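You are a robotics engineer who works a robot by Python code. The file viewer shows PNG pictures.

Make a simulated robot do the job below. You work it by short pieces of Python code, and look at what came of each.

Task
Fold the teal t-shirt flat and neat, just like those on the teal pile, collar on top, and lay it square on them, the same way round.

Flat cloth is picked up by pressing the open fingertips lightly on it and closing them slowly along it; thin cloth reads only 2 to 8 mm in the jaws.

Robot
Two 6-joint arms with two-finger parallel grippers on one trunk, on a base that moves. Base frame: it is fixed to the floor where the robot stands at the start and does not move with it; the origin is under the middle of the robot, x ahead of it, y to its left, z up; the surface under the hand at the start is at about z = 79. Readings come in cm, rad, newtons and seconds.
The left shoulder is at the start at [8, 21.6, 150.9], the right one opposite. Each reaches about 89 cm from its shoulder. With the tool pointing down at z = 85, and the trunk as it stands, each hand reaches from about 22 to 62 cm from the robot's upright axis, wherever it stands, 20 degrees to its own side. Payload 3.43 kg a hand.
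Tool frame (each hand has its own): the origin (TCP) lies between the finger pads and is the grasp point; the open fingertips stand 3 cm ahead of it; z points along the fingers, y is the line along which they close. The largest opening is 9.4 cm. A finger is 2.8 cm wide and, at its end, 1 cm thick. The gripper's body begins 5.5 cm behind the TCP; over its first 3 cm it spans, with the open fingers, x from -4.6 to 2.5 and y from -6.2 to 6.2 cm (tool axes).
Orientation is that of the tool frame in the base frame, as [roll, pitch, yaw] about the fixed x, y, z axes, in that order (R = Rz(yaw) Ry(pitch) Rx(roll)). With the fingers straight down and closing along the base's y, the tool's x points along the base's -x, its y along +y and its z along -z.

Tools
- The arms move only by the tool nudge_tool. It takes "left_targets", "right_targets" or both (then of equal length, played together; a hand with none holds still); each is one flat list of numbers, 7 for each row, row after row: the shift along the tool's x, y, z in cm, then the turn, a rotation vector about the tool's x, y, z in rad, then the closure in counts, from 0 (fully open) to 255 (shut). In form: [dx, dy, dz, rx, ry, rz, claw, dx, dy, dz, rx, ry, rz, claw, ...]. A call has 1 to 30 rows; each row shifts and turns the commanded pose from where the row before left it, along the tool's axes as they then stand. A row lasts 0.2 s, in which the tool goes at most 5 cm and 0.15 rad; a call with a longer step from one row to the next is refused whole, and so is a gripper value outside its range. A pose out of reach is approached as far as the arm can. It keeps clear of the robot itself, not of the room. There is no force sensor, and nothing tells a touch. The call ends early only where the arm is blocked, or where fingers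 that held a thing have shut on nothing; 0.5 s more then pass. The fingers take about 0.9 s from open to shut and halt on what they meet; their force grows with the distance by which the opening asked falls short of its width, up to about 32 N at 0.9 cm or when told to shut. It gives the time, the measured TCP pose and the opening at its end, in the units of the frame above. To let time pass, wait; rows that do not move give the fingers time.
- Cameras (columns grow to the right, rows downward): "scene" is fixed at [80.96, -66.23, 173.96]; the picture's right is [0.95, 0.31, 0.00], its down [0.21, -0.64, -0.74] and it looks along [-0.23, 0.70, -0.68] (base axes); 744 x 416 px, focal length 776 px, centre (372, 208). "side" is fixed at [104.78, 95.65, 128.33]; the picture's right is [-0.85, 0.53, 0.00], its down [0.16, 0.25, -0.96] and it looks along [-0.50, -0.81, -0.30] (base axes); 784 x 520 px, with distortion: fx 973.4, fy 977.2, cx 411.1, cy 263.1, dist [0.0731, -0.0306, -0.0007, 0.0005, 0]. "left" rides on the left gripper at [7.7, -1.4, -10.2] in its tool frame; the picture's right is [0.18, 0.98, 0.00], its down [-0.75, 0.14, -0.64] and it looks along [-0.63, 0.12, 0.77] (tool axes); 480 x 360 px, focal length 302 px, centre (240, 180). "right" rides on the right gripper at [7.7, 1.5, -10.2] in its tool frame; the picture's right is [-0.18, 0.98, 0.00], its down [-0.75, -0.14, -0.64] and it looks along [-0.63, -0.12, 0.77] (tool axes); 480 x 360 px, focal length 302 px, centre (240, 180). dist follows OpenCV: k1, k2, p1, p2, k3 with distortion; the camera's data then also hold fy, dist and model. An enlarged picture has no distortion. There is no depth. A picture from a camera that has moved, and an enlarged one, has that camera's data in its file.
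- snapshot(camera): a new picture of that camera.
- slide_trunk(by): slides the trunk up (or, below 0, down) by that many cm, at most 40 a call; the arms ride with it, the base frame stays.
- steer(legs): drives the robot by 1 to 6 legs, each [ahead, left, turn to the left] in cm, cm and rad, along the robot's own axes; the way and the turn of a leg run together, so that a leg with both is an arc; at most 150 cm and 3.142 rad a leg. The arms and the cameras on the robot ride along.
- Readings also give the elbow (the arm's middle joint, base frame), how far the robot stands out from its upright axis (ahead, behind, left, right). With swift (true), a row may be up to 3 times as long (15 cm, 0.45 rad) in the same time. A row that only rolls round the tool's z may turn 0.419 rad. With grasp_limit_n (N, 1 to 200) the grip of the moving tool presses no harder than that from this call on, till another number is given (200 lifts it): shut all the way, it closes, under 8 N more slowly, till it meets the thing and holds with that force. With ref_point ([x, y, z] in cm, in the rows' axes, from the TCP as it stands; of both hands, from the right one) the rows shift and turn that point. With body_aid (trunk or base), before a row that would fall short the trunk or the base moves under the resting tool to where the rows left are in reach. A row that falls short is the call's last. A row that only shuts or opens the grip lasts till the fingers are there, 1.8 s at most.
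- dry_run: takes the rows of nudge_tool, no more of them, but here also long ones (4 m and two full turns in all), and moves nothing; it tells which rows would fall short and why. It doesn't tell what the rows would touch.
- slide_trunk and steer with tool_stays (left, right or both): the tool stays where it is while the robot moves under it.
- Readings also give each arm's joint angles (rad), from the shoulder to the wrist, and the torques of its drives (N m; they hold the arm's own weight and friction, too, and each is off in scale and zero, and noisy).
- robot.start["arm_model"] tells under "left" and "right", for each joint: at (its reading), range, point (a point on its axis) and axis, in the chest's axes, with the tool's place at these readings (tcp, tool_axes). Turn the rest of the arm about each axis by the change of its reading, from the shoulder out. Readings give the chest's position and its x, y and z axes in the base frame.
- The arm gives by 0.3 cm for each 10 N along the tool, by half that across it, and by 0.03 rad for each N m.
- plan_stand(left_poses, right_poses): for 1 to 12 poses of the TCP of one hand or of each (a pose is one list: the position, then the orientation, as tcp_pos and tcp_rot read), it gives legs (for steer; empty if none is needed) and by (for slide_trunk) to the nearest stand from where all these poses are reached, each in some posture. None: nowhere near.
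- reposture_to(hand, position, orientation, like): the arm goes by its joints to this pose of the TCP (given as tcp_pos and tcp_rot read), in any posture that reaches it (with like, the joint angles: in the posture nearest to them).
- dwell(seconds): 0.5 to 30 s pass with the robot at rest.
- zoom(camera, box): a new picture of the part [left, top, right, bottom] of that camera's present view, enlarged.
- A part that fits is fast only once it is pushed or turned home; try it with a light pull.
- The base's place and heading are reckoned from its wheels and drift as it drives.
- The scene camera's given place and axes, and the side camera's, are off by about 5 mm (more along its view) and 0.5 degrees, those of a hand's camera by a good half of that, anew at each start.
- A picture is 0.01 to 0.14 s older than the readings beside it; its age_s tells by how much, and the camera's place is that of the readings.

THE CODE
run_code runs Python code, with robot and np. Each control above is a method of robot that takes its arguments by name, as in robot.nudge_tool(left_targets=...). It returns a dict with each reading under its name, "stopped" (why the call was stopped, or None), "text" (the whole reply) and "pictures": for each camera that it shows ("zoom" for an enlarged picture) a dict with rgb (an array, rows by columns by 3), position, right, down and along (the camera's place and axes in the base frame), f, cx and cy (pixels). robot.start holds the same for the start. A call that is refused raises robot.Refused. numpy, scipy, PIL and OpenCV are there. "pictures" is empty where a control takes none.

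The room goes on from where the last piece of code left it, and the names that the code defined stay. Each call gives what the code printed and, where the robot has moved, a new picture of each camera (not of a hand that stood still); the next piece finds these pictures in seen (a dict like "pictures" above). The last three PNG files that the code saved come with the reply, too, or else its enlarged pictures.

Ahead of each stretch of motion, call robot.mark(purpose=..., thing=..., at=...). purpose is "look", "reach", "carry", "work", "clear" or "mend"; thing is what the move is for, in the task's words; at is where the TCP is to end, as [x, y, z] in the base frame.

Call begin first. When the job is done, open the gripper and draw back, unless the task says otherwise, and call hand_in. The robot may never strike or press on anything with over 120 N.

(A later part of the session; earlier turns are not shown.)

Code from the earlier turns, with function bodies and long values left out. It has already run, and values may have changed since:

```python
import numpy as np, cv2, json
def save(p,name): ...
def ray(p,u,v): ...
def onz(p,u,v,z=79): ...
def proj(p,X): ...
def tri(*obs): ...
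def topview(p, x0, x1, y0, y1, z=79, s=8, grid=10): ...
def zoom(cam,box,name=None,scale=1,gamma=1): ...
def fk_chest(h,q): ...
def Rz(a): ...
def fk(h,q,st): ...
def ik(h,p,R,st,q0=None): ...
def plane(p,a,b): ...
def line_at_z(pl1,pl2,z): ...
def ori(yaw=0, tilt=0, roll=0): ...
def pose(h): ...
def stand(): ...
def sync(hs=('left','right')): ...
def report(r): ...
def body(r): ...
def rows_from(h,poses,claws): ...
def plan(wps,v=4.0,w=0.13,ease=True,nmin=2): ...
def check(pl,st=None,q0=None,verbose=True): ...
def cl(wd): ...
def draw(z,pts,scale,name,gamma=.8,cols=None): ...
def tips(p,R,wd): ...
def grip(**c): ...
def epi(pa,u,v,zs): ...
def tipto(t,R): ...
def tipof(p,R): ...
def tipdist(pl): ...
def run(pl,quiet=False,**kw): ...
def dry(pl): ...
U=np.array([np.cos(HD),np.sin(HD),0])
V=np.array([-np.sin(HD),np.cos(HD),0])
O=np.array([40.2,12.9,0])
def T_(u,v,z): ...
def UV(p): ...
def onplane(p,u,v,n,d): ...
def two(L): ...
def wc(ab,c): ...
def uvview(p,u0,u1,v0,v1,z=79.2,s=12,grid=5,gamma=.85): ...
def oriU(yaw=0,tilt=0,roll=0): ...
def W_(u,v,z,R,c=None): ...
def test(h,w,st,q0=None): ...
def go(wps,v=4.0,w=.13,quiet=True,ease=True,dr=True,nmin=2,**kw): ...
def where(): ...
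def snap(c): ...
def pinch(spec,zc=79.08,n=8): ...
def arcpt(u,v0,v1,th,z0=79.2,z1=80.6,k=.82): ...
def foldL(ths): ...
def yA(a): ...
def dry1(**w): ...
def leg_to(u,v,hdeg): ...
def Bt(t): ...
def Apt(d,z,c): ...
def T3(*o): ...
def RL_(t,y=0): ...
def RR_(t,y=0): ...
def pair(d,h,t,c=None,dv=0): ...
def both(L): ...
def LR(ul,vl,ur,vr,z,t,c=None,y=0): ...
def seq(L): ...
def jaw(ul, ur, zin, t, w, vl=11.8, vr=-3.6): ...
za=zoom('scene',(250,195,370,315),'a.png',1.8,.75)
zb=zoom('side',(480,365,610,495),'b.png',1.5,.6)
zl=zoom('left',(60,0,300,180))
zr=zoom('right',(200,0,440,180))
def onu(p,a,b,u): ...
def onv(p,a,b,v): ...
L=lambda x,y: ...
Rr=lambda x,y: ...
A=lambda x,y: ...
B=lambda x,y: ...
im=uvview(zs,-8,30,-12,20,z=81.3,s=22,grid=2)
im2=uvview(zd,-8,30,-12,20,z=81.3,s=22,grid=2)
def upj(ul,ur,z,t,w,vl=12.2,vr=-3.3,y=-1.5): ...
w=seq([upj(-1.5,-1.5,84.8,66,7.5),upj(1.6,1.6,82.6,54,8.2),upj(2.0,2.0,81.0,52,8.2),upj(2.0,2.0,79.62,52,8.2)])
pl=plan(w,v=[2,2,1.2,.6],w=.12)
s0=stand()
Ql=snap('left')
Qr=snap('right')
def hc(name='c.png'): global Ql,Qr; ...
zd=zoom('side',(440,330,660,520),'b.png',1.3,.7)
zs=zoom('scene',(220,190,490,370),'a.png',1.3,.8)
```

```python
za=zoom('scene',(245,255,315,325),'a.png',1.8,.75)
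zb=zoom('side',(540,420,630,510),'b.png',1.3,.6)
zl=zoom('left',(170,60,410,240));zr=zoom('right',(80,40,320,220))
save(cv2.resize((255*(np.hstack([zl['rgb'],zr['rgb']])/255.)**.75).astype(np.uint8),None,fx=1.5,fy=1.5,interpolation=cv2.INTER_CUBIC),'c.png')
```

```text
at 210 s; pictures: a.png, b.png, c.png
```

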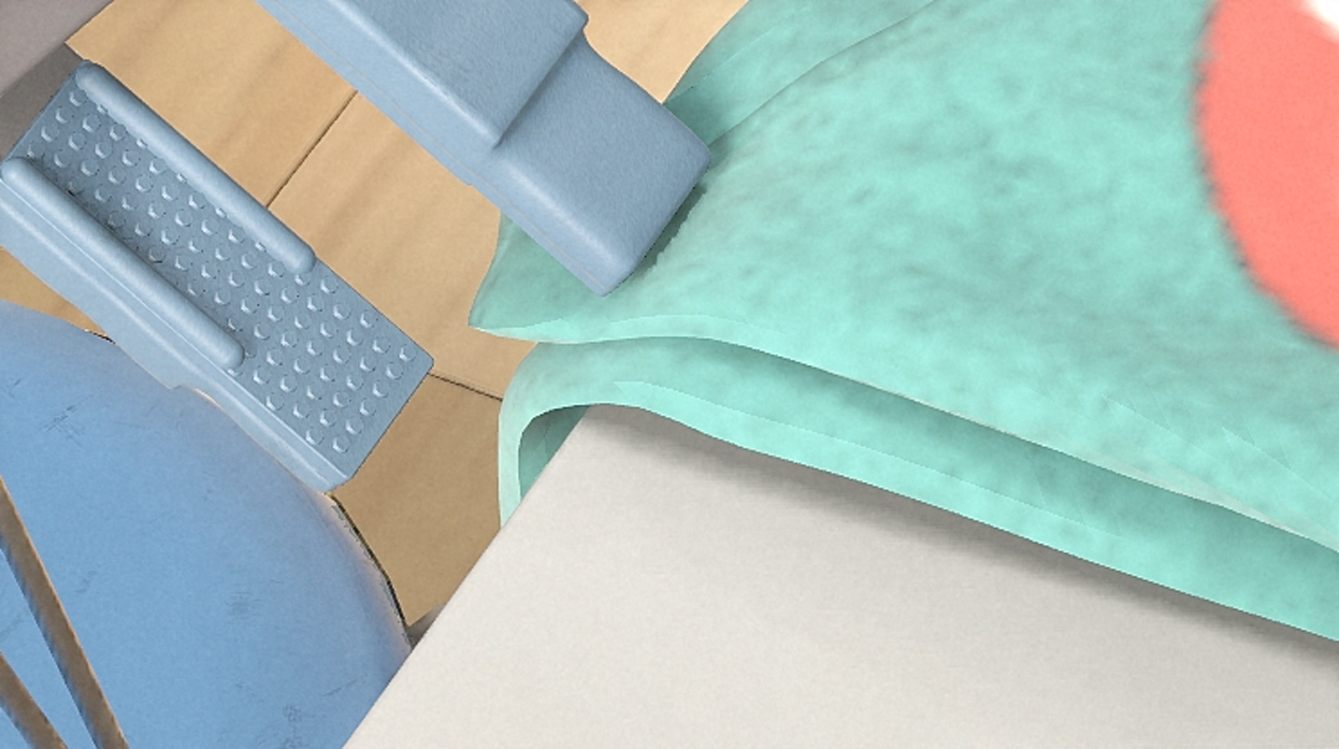

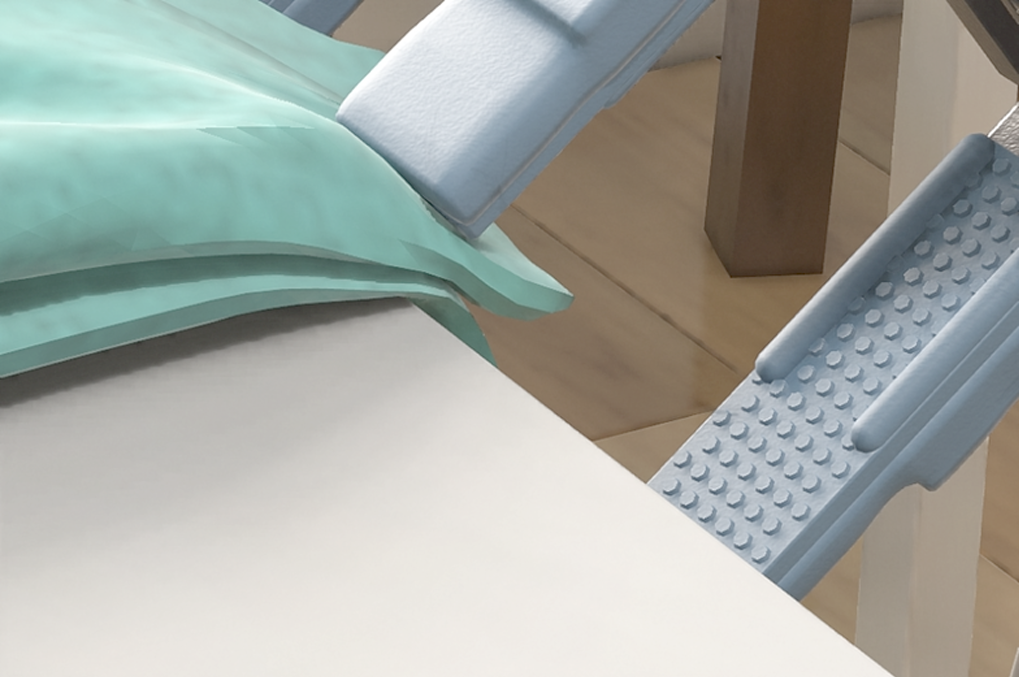

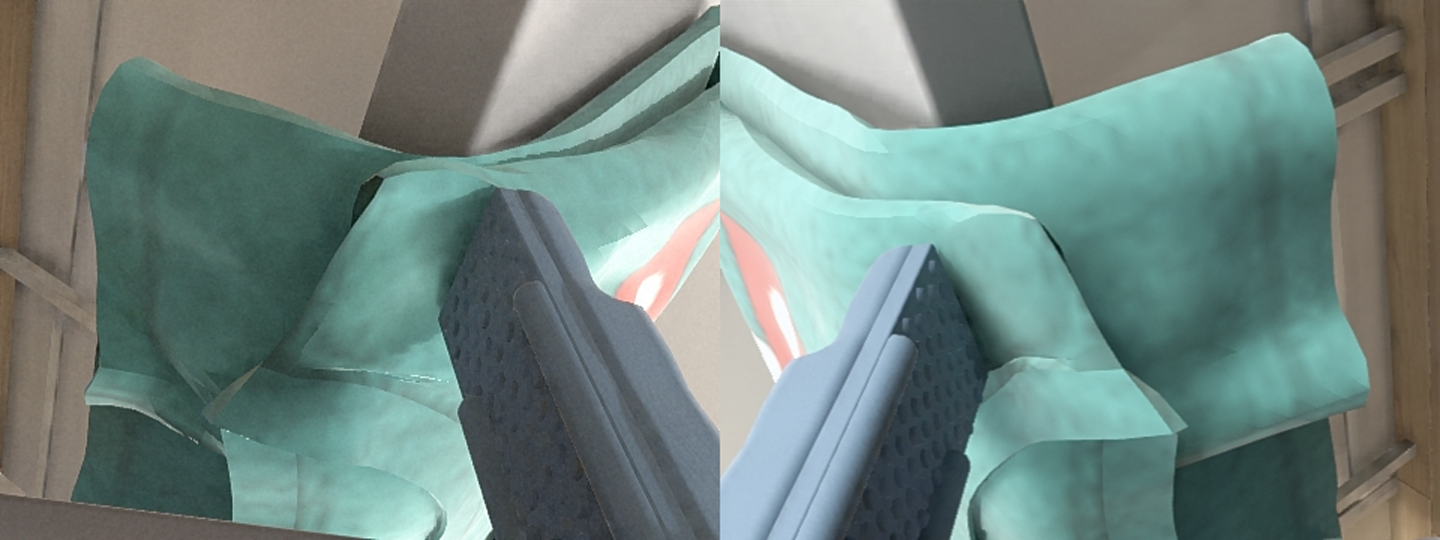

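```python
B=lambda x,y:(zb,x/1.3,y/1.3)
print('R corner',T3(A(470,325),Rr(1030,217)))
print('L corner',T3(B(573,296),L(375,177)),T3(B(535,318),L(355,205)))
print('R finger tip (check)',T3(A(603,295),Rr(933,245)))
print('L finger tip (check)',T3(B(476,240),L(500,188)))
print('R hem side',[onv(*A(*q),-5.2) for q in[(540,345),(503,400),(500,480),(520,440),(590,405)]])
for u in(-.5,-1,-1.5):print('hem corners',u,onu(*L(130,60),u),onu(*Rr(1295,36),u))
print('neck L',onv(*L(205,410),9.2),'neck R',onv(*Rr(1185,428),-1))
```

```text
R corner (array([-2.25, -5.05, 78.93]), [0.23, 0.23])
L corner (array([-1.85, 13.91, 78.38]), [0.3, 0.3]) (array([-1.62, 13.29, 77.98]), [0.47, 0.47])
R finger tip (check) (array([-0.21, -4.39, 79.87]), [0.22, 0.22])
L finger tip (check) (array([-0.14, 13.9 , 79.74]), [0.38, 0.38])
R hem side [array([-0.83, -5.2 , 79.61]), array([-1.64, -5.2 , 77.98]), array([-1.91, -5.2 , 75.99]), array([-1.43, -5.2 , 77.15]), array([-0.07, -5.2 , 78.6 ])]
hem corners -0.5 [-0.5  12.89 72.48] [-0.5  -5.33 71.92]
hem corners -1 [-1.   13.15 72.88] [-1.   -5.53 72.35]
hem corners -1.5 [-1.5  13.41 73.29] [-1.5  -5.74 72.77]
neck L [-3.63  9.2  77.72] neck R [-3.3  -1.   77.71]
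at 210 s; pictures: none, as the robot has not moved
```

```python
def loj(ul,ur,z,t,w,vl=12.5,vr=-3.7,y=-1.5):
    tt=np.radians(t);du=np.cos(tt)*w/2;dz=np.sin(tt)*w/2
    return LR(ul+du,vl,ur+du,vr,z+dz,t,cl(w) if w>0.31 else 255,y)
w=seq([loj(-3.2,-3.3,74.8,70,7.6),loj(-1.0,-1.25,76.4,88,6.5),loj(-1.0,-1.25,78.0,88,5.5),loj(-1.05,-1.25,80.0,88,4),loj(-.6,-.8,80.7,86,3.5),loj(0.1,-.1,80.8,84,3.2)])
pl=plan(w,v=[1.8,1.5,.8,.8,.6,.6],w=.13);check(pl)
go(w,v=[1.8,1.5,.8,.8,.6,.6],w=.13)
where()
za=zoom('scene',(235,245,325,335),'a.png',1.8,.75)
zb=zoom('side',(520,400,640,520),'b.png',1.3,.6)
zl=zoom('left',(100,20,340,200));zr=zoom('right',(140,20,380,200))
def hz(name='c.png'): save(cv2.resize((255*(np.hstack([zl['rgb'],zr['rgb']])/255.)**.75).astype(np.uint8),None,fx=1.5,fy=1.5,interpolation=cv2.INTER_CUBIC),name)
hz()
```

```text
left rows 12 worst 0.0 dq 0.27 min elbow z 89.6 qend [-0.65 -0.48  0.    2.01 -1.45 -0.65 -0.07]
right rows 12 worst 0.0 dq 0.21 min elbow z 88.5 qend [-0.84 -0.39  0.    1.95 -1.44 -0.84 -0.08]
arm gap 15.7
left tip [ 0.19 12.51 82.41] w 3.29 err [-0.08  0.    0.03] tau [0.49, 1.08, 0.18, 8.06]
right tip [ 0.08 -3.68 82.41] w 3.29 err [0.01 0.02 0.01] tau [-0.59, 2.1, 0.41, 7.86]
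at 213 s; pictures: scene, right, left, side, a.png, b.png, c.png
```

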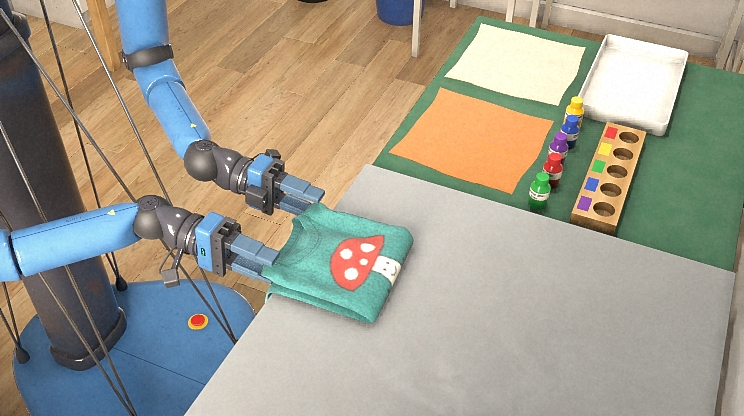

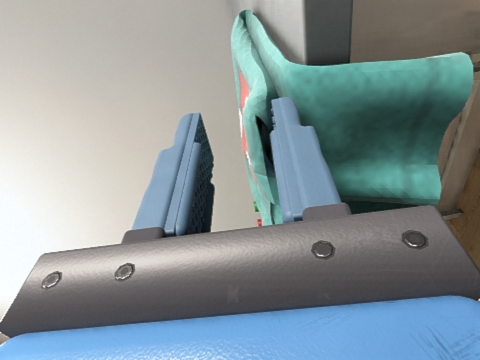

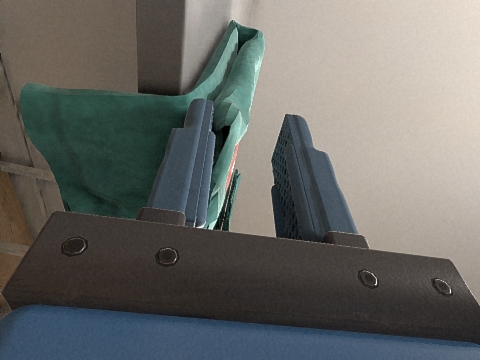

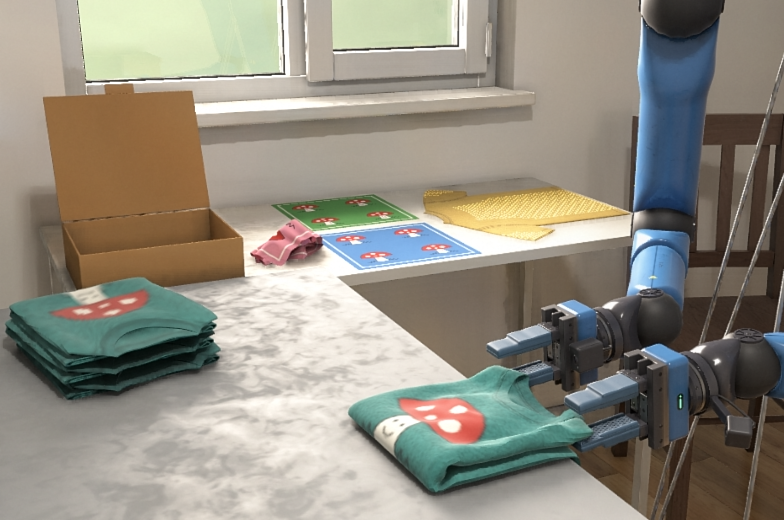

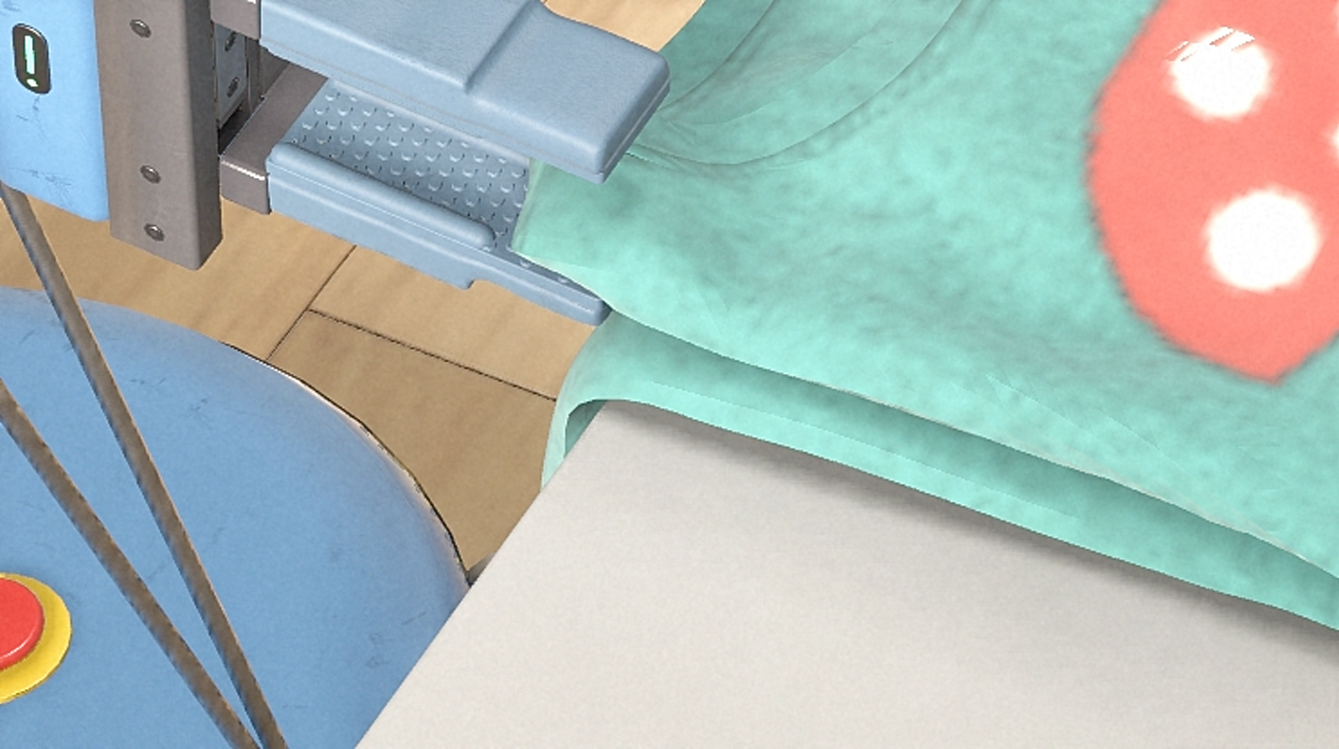

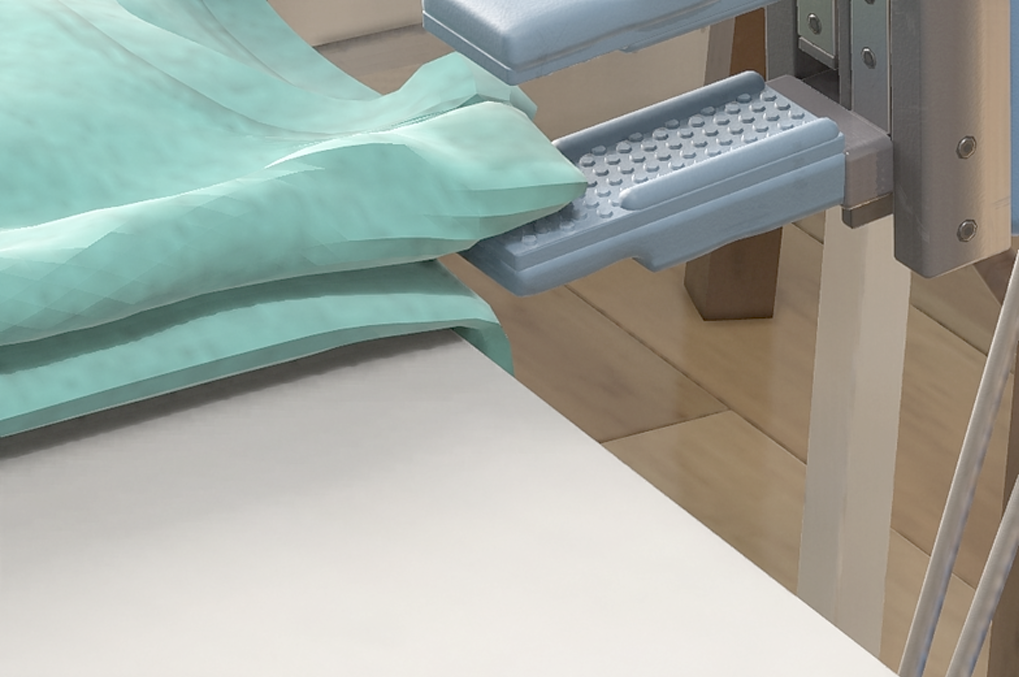

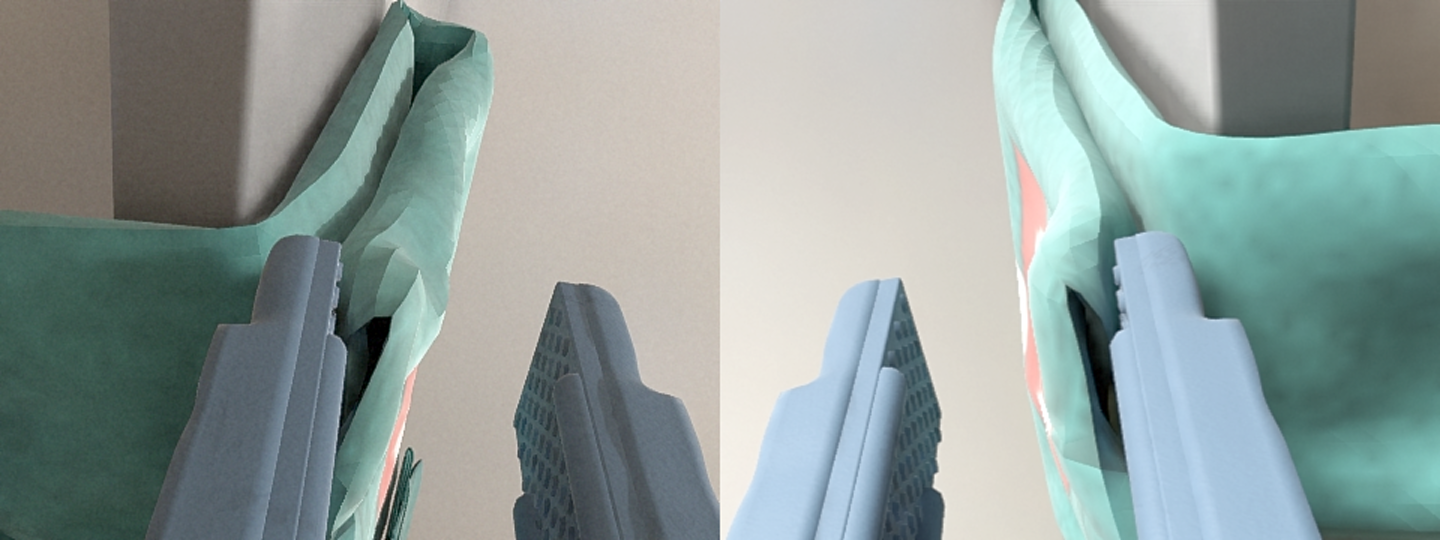

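```python
run(grip(left=255,right=255))
def tp(u,z,t,dv=0,du=0): 
    # hands follow the strip axis
    k=np.tan(np.radians(1.5))*u
    return LR(u+.1+du,12.5+k+dv,u-.1-du,-3.7+k+dv,z,t,None,-1.5)
w=seq([tp(2.8,87,76),tp(7,92,66),tp(13,96,57),tp(19,97.5,50)])
pl=plan(w,v=2.6,w=.13);check(pl)
go(w,v=2.6)
where()
zd=zoom('side',(280,240,660,520),'b.png',1.3,.7)
zs=zoom('scene',(220,120,520,370),'a.png',1.3,.8)
hc()
```

```text
t 214.0 stopped None base [-4.94, 19.45, -0.1] chest z 123.73
  left [38.64, 25.61, 82.7] [1.677, 0.002, 1.475] w 0.38 err [-0.08  0.   -0.  ] q [-0.653, -0.482, 0.0, 2.011, -1.45, -0.66, -0.068] tau [0.32, 0.84, 0.12, 8.42, -0.72, 0.05, -0.07]
  right [36.95, 9.52, 82.71] [-1.679, -0.003, -1.669] w 0.59 err [0.01 0.02 0.01] q [-0.843, -0.387, 0.0, 1.953, -1.431, -0.846, -0.093] tau [-0.01, 2.56, 0.47, 7.57, -0.85, 0.04, -0.05]
left rows 12 worst 0.0 dq 0.28 min elbow z 87.3 qend [-0.26  0.36  0.    2.06 -0.2  -1.57 -1.4 ]
right rows 12 worst 0.0 dq 0.21 min elbow z 87.3 qend [-0.41  0.4   0.    1.99 -0.31 -1.56 -1.3 ]
arm gap 16.2
left tip [18.98 13.   97.52] w 0.38 err [-0.12  0.01  0.02] tau [0.14, 14.66, 0.13, 6.88]
right tip [18.87 -3.25 97.49] w 0.56 err [-0.04 -0.03 -0.02] tau [-0.42, 15.15, 0.49, 6.4]
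at 218 s; pictures: scene, right, left, side, b.png, a.png, c.png
```

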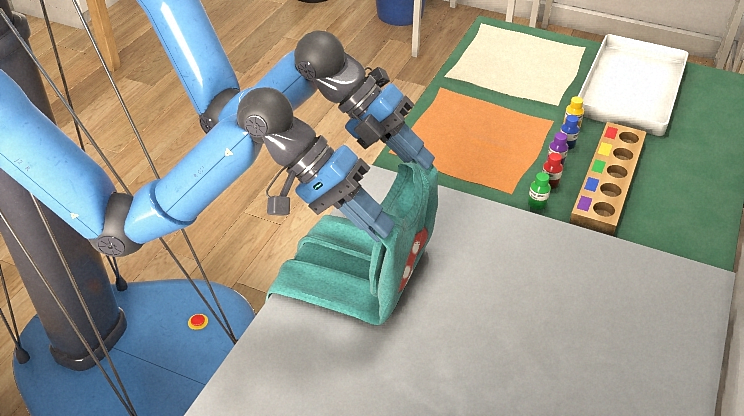

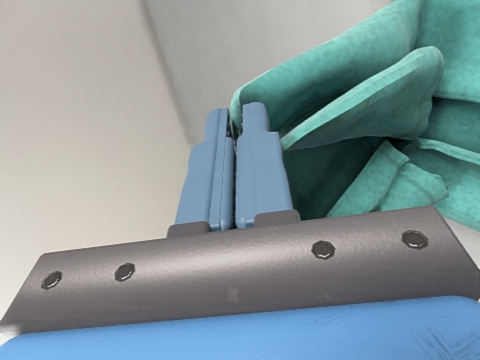

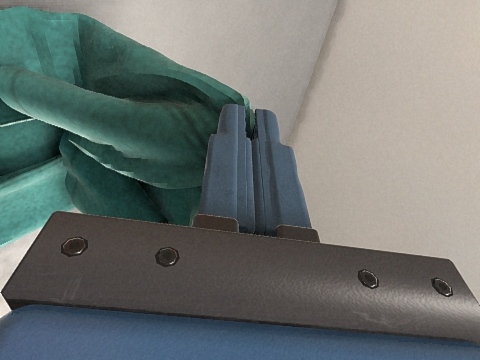

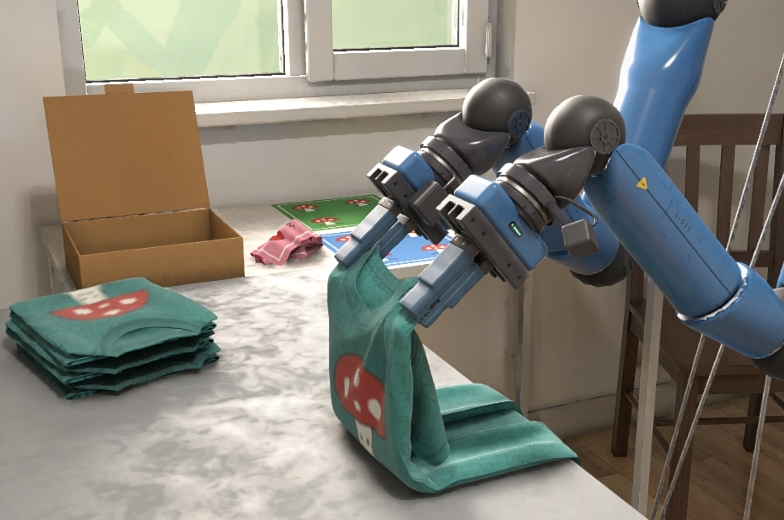

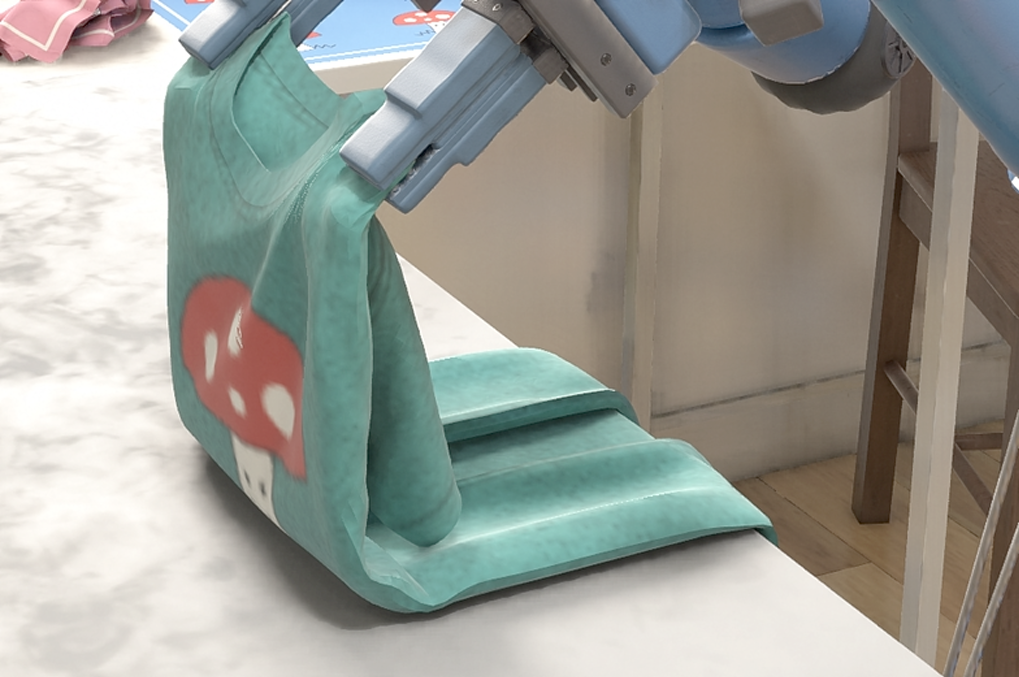

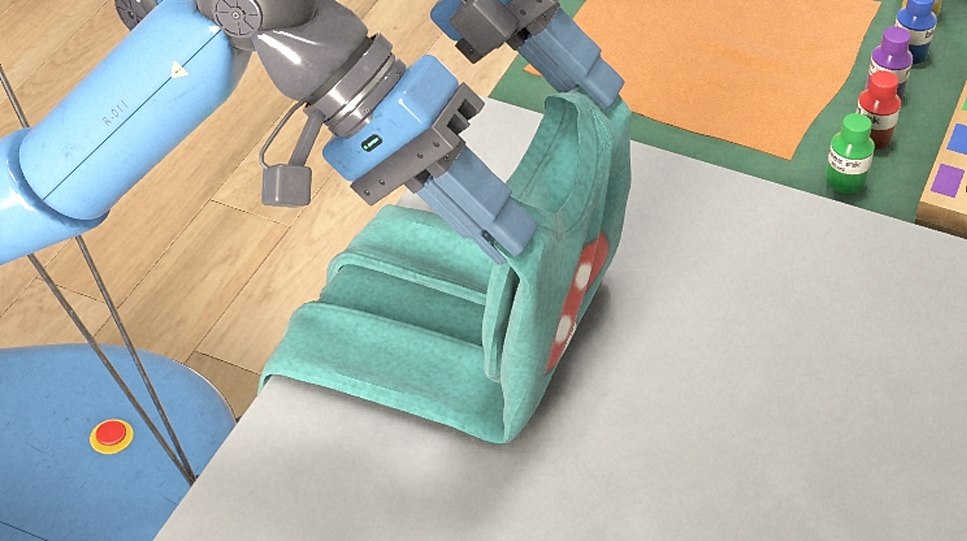

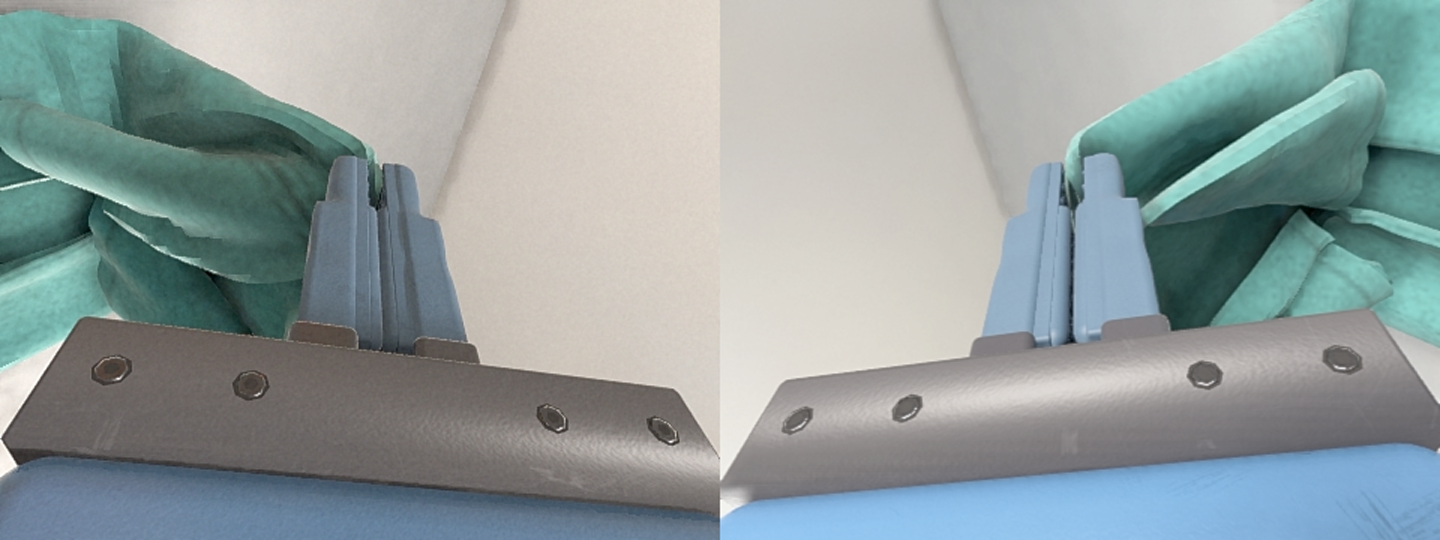

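```python
w=seq([tp(26,97,42),tp(32.5,95.3,36)])
go(w,v=2.2)
where()
zd=zoom('side',(200,240,660,520),'b.png',1.3,.7)
zs=zoom('scene',(220,120,560,370),'a.png',1.3,.8)
hc()
```

```text
left tip [32.55 13.42 95.26] w 0.38 err [-0.04  0.07 -0.04] tau [0.25, 22.18, 0.1, 7.82]
right tip [32.45 -2.92 95.22] w 0.56 err [ 0.04 -0.08 -0.08] tau [0.22, 21.25, 0.52, 6.87]
at 221 s; pictures: scene, right, left, side, b.png, a.png, c.png
```

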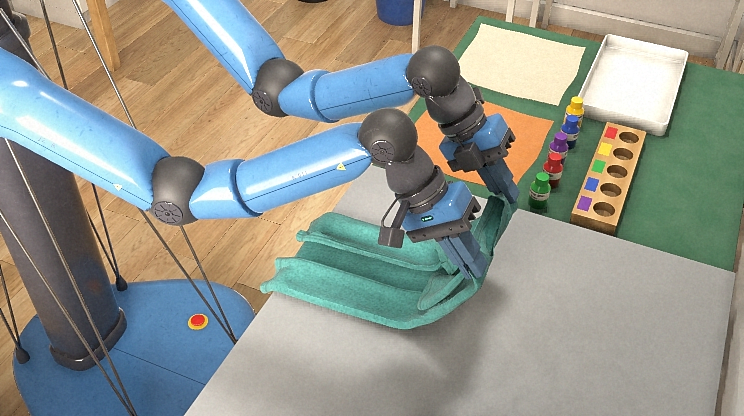

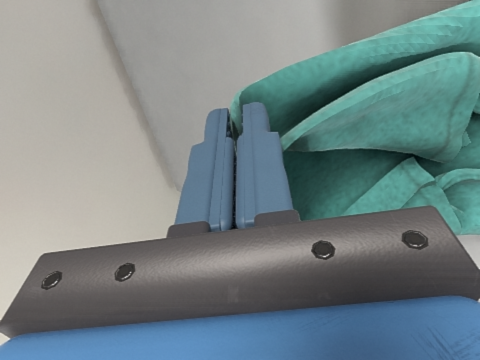

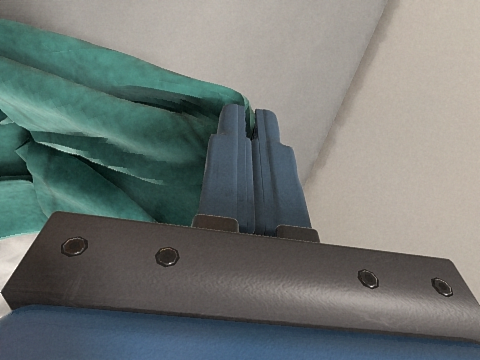

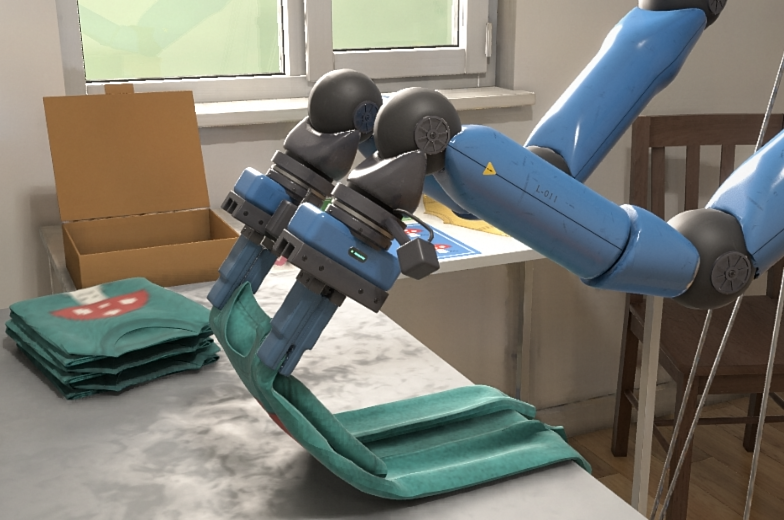

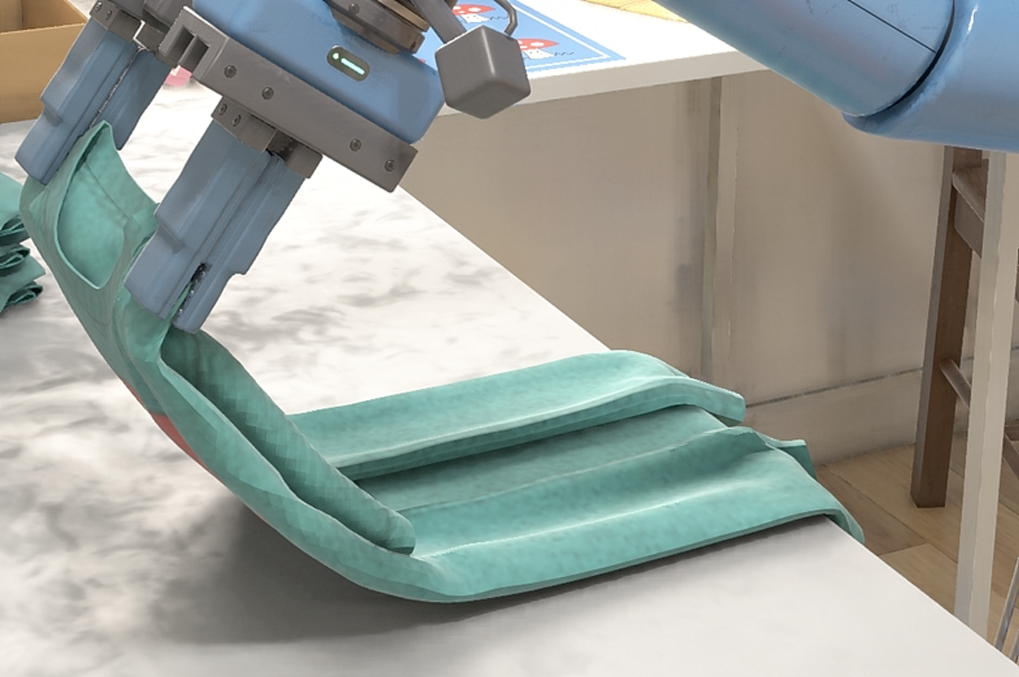

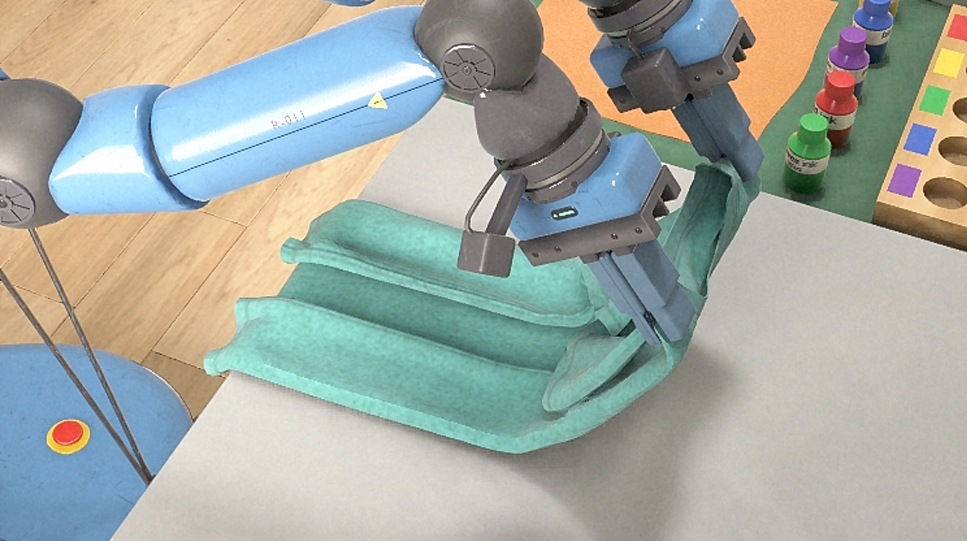

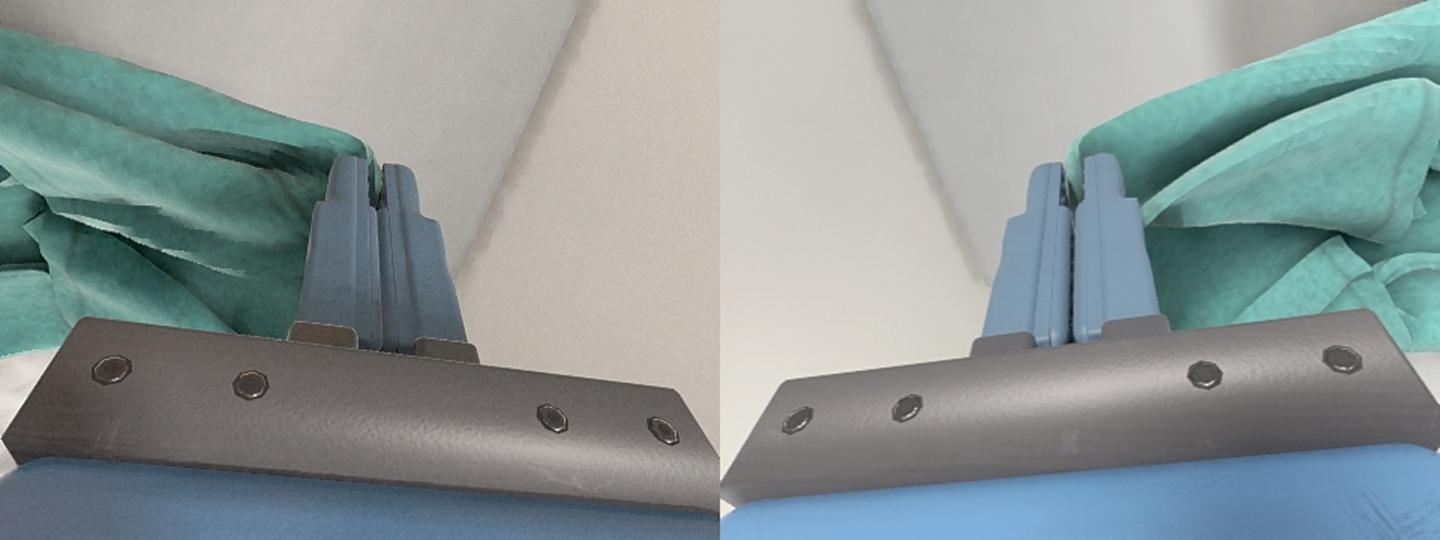

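```python
za=zoom('scene',(245,200,365,310),'a.png',1.8,.75)
zb=zoom('side',(490,385,620,490),'b.png',1.3,.6)
zc=zoom('scene',(390,190,530,340),'c.png',1.8,.75)
```

```text
at 225 s; pictures: a.png, b.png, c.png
```

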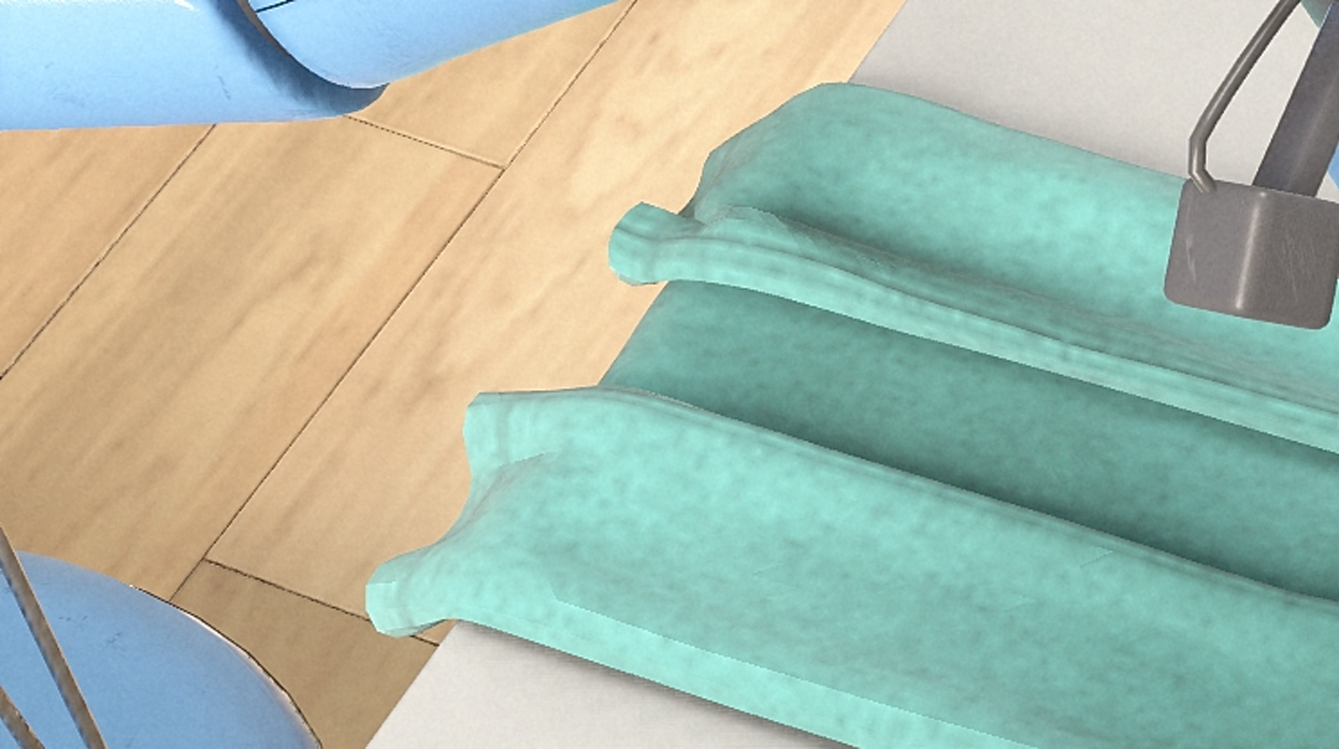

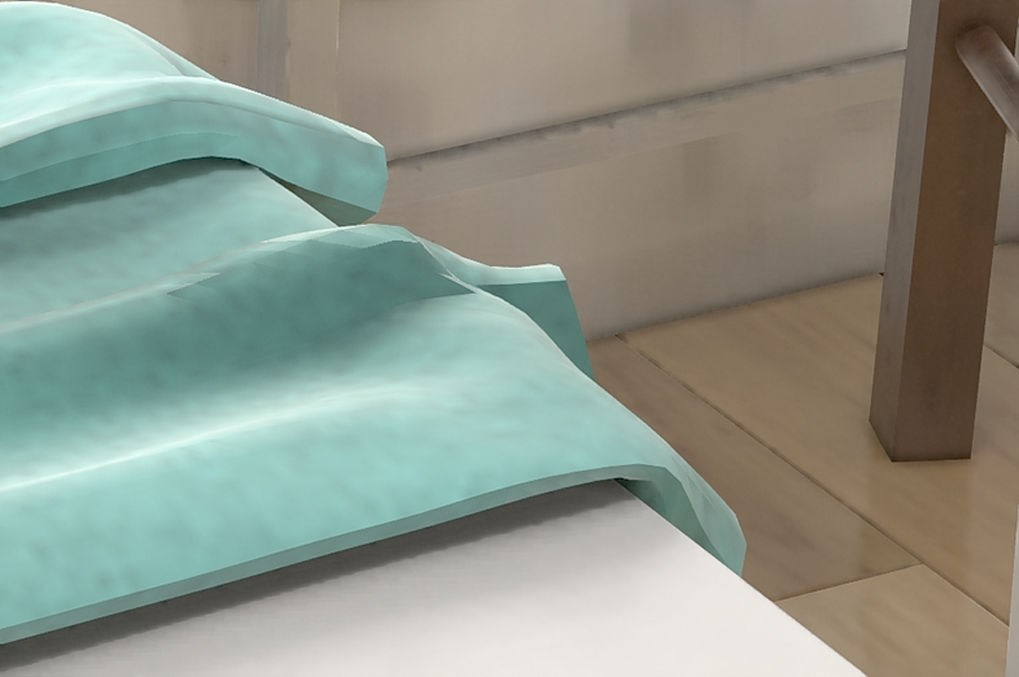

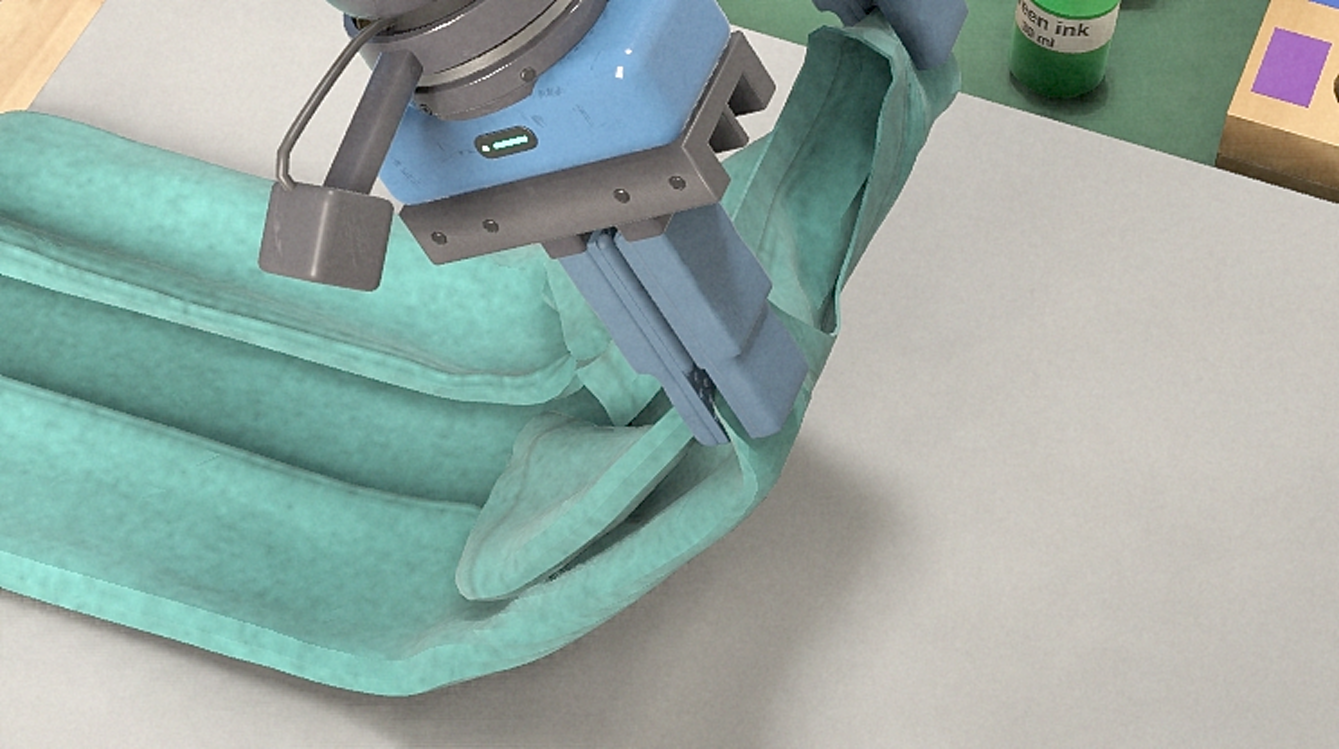

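```python
zl=zoom('left',(0,10,280,250),'a.png',2.4,.6);zr=zoom('right',(220,0,480,240),'b.png',2.4,.75)
zq=zoom('side',(230,340,450,510),'c.png',1.4,.6)
```

```text
at 227 s; pictures: a.png, b.png, c.png
```

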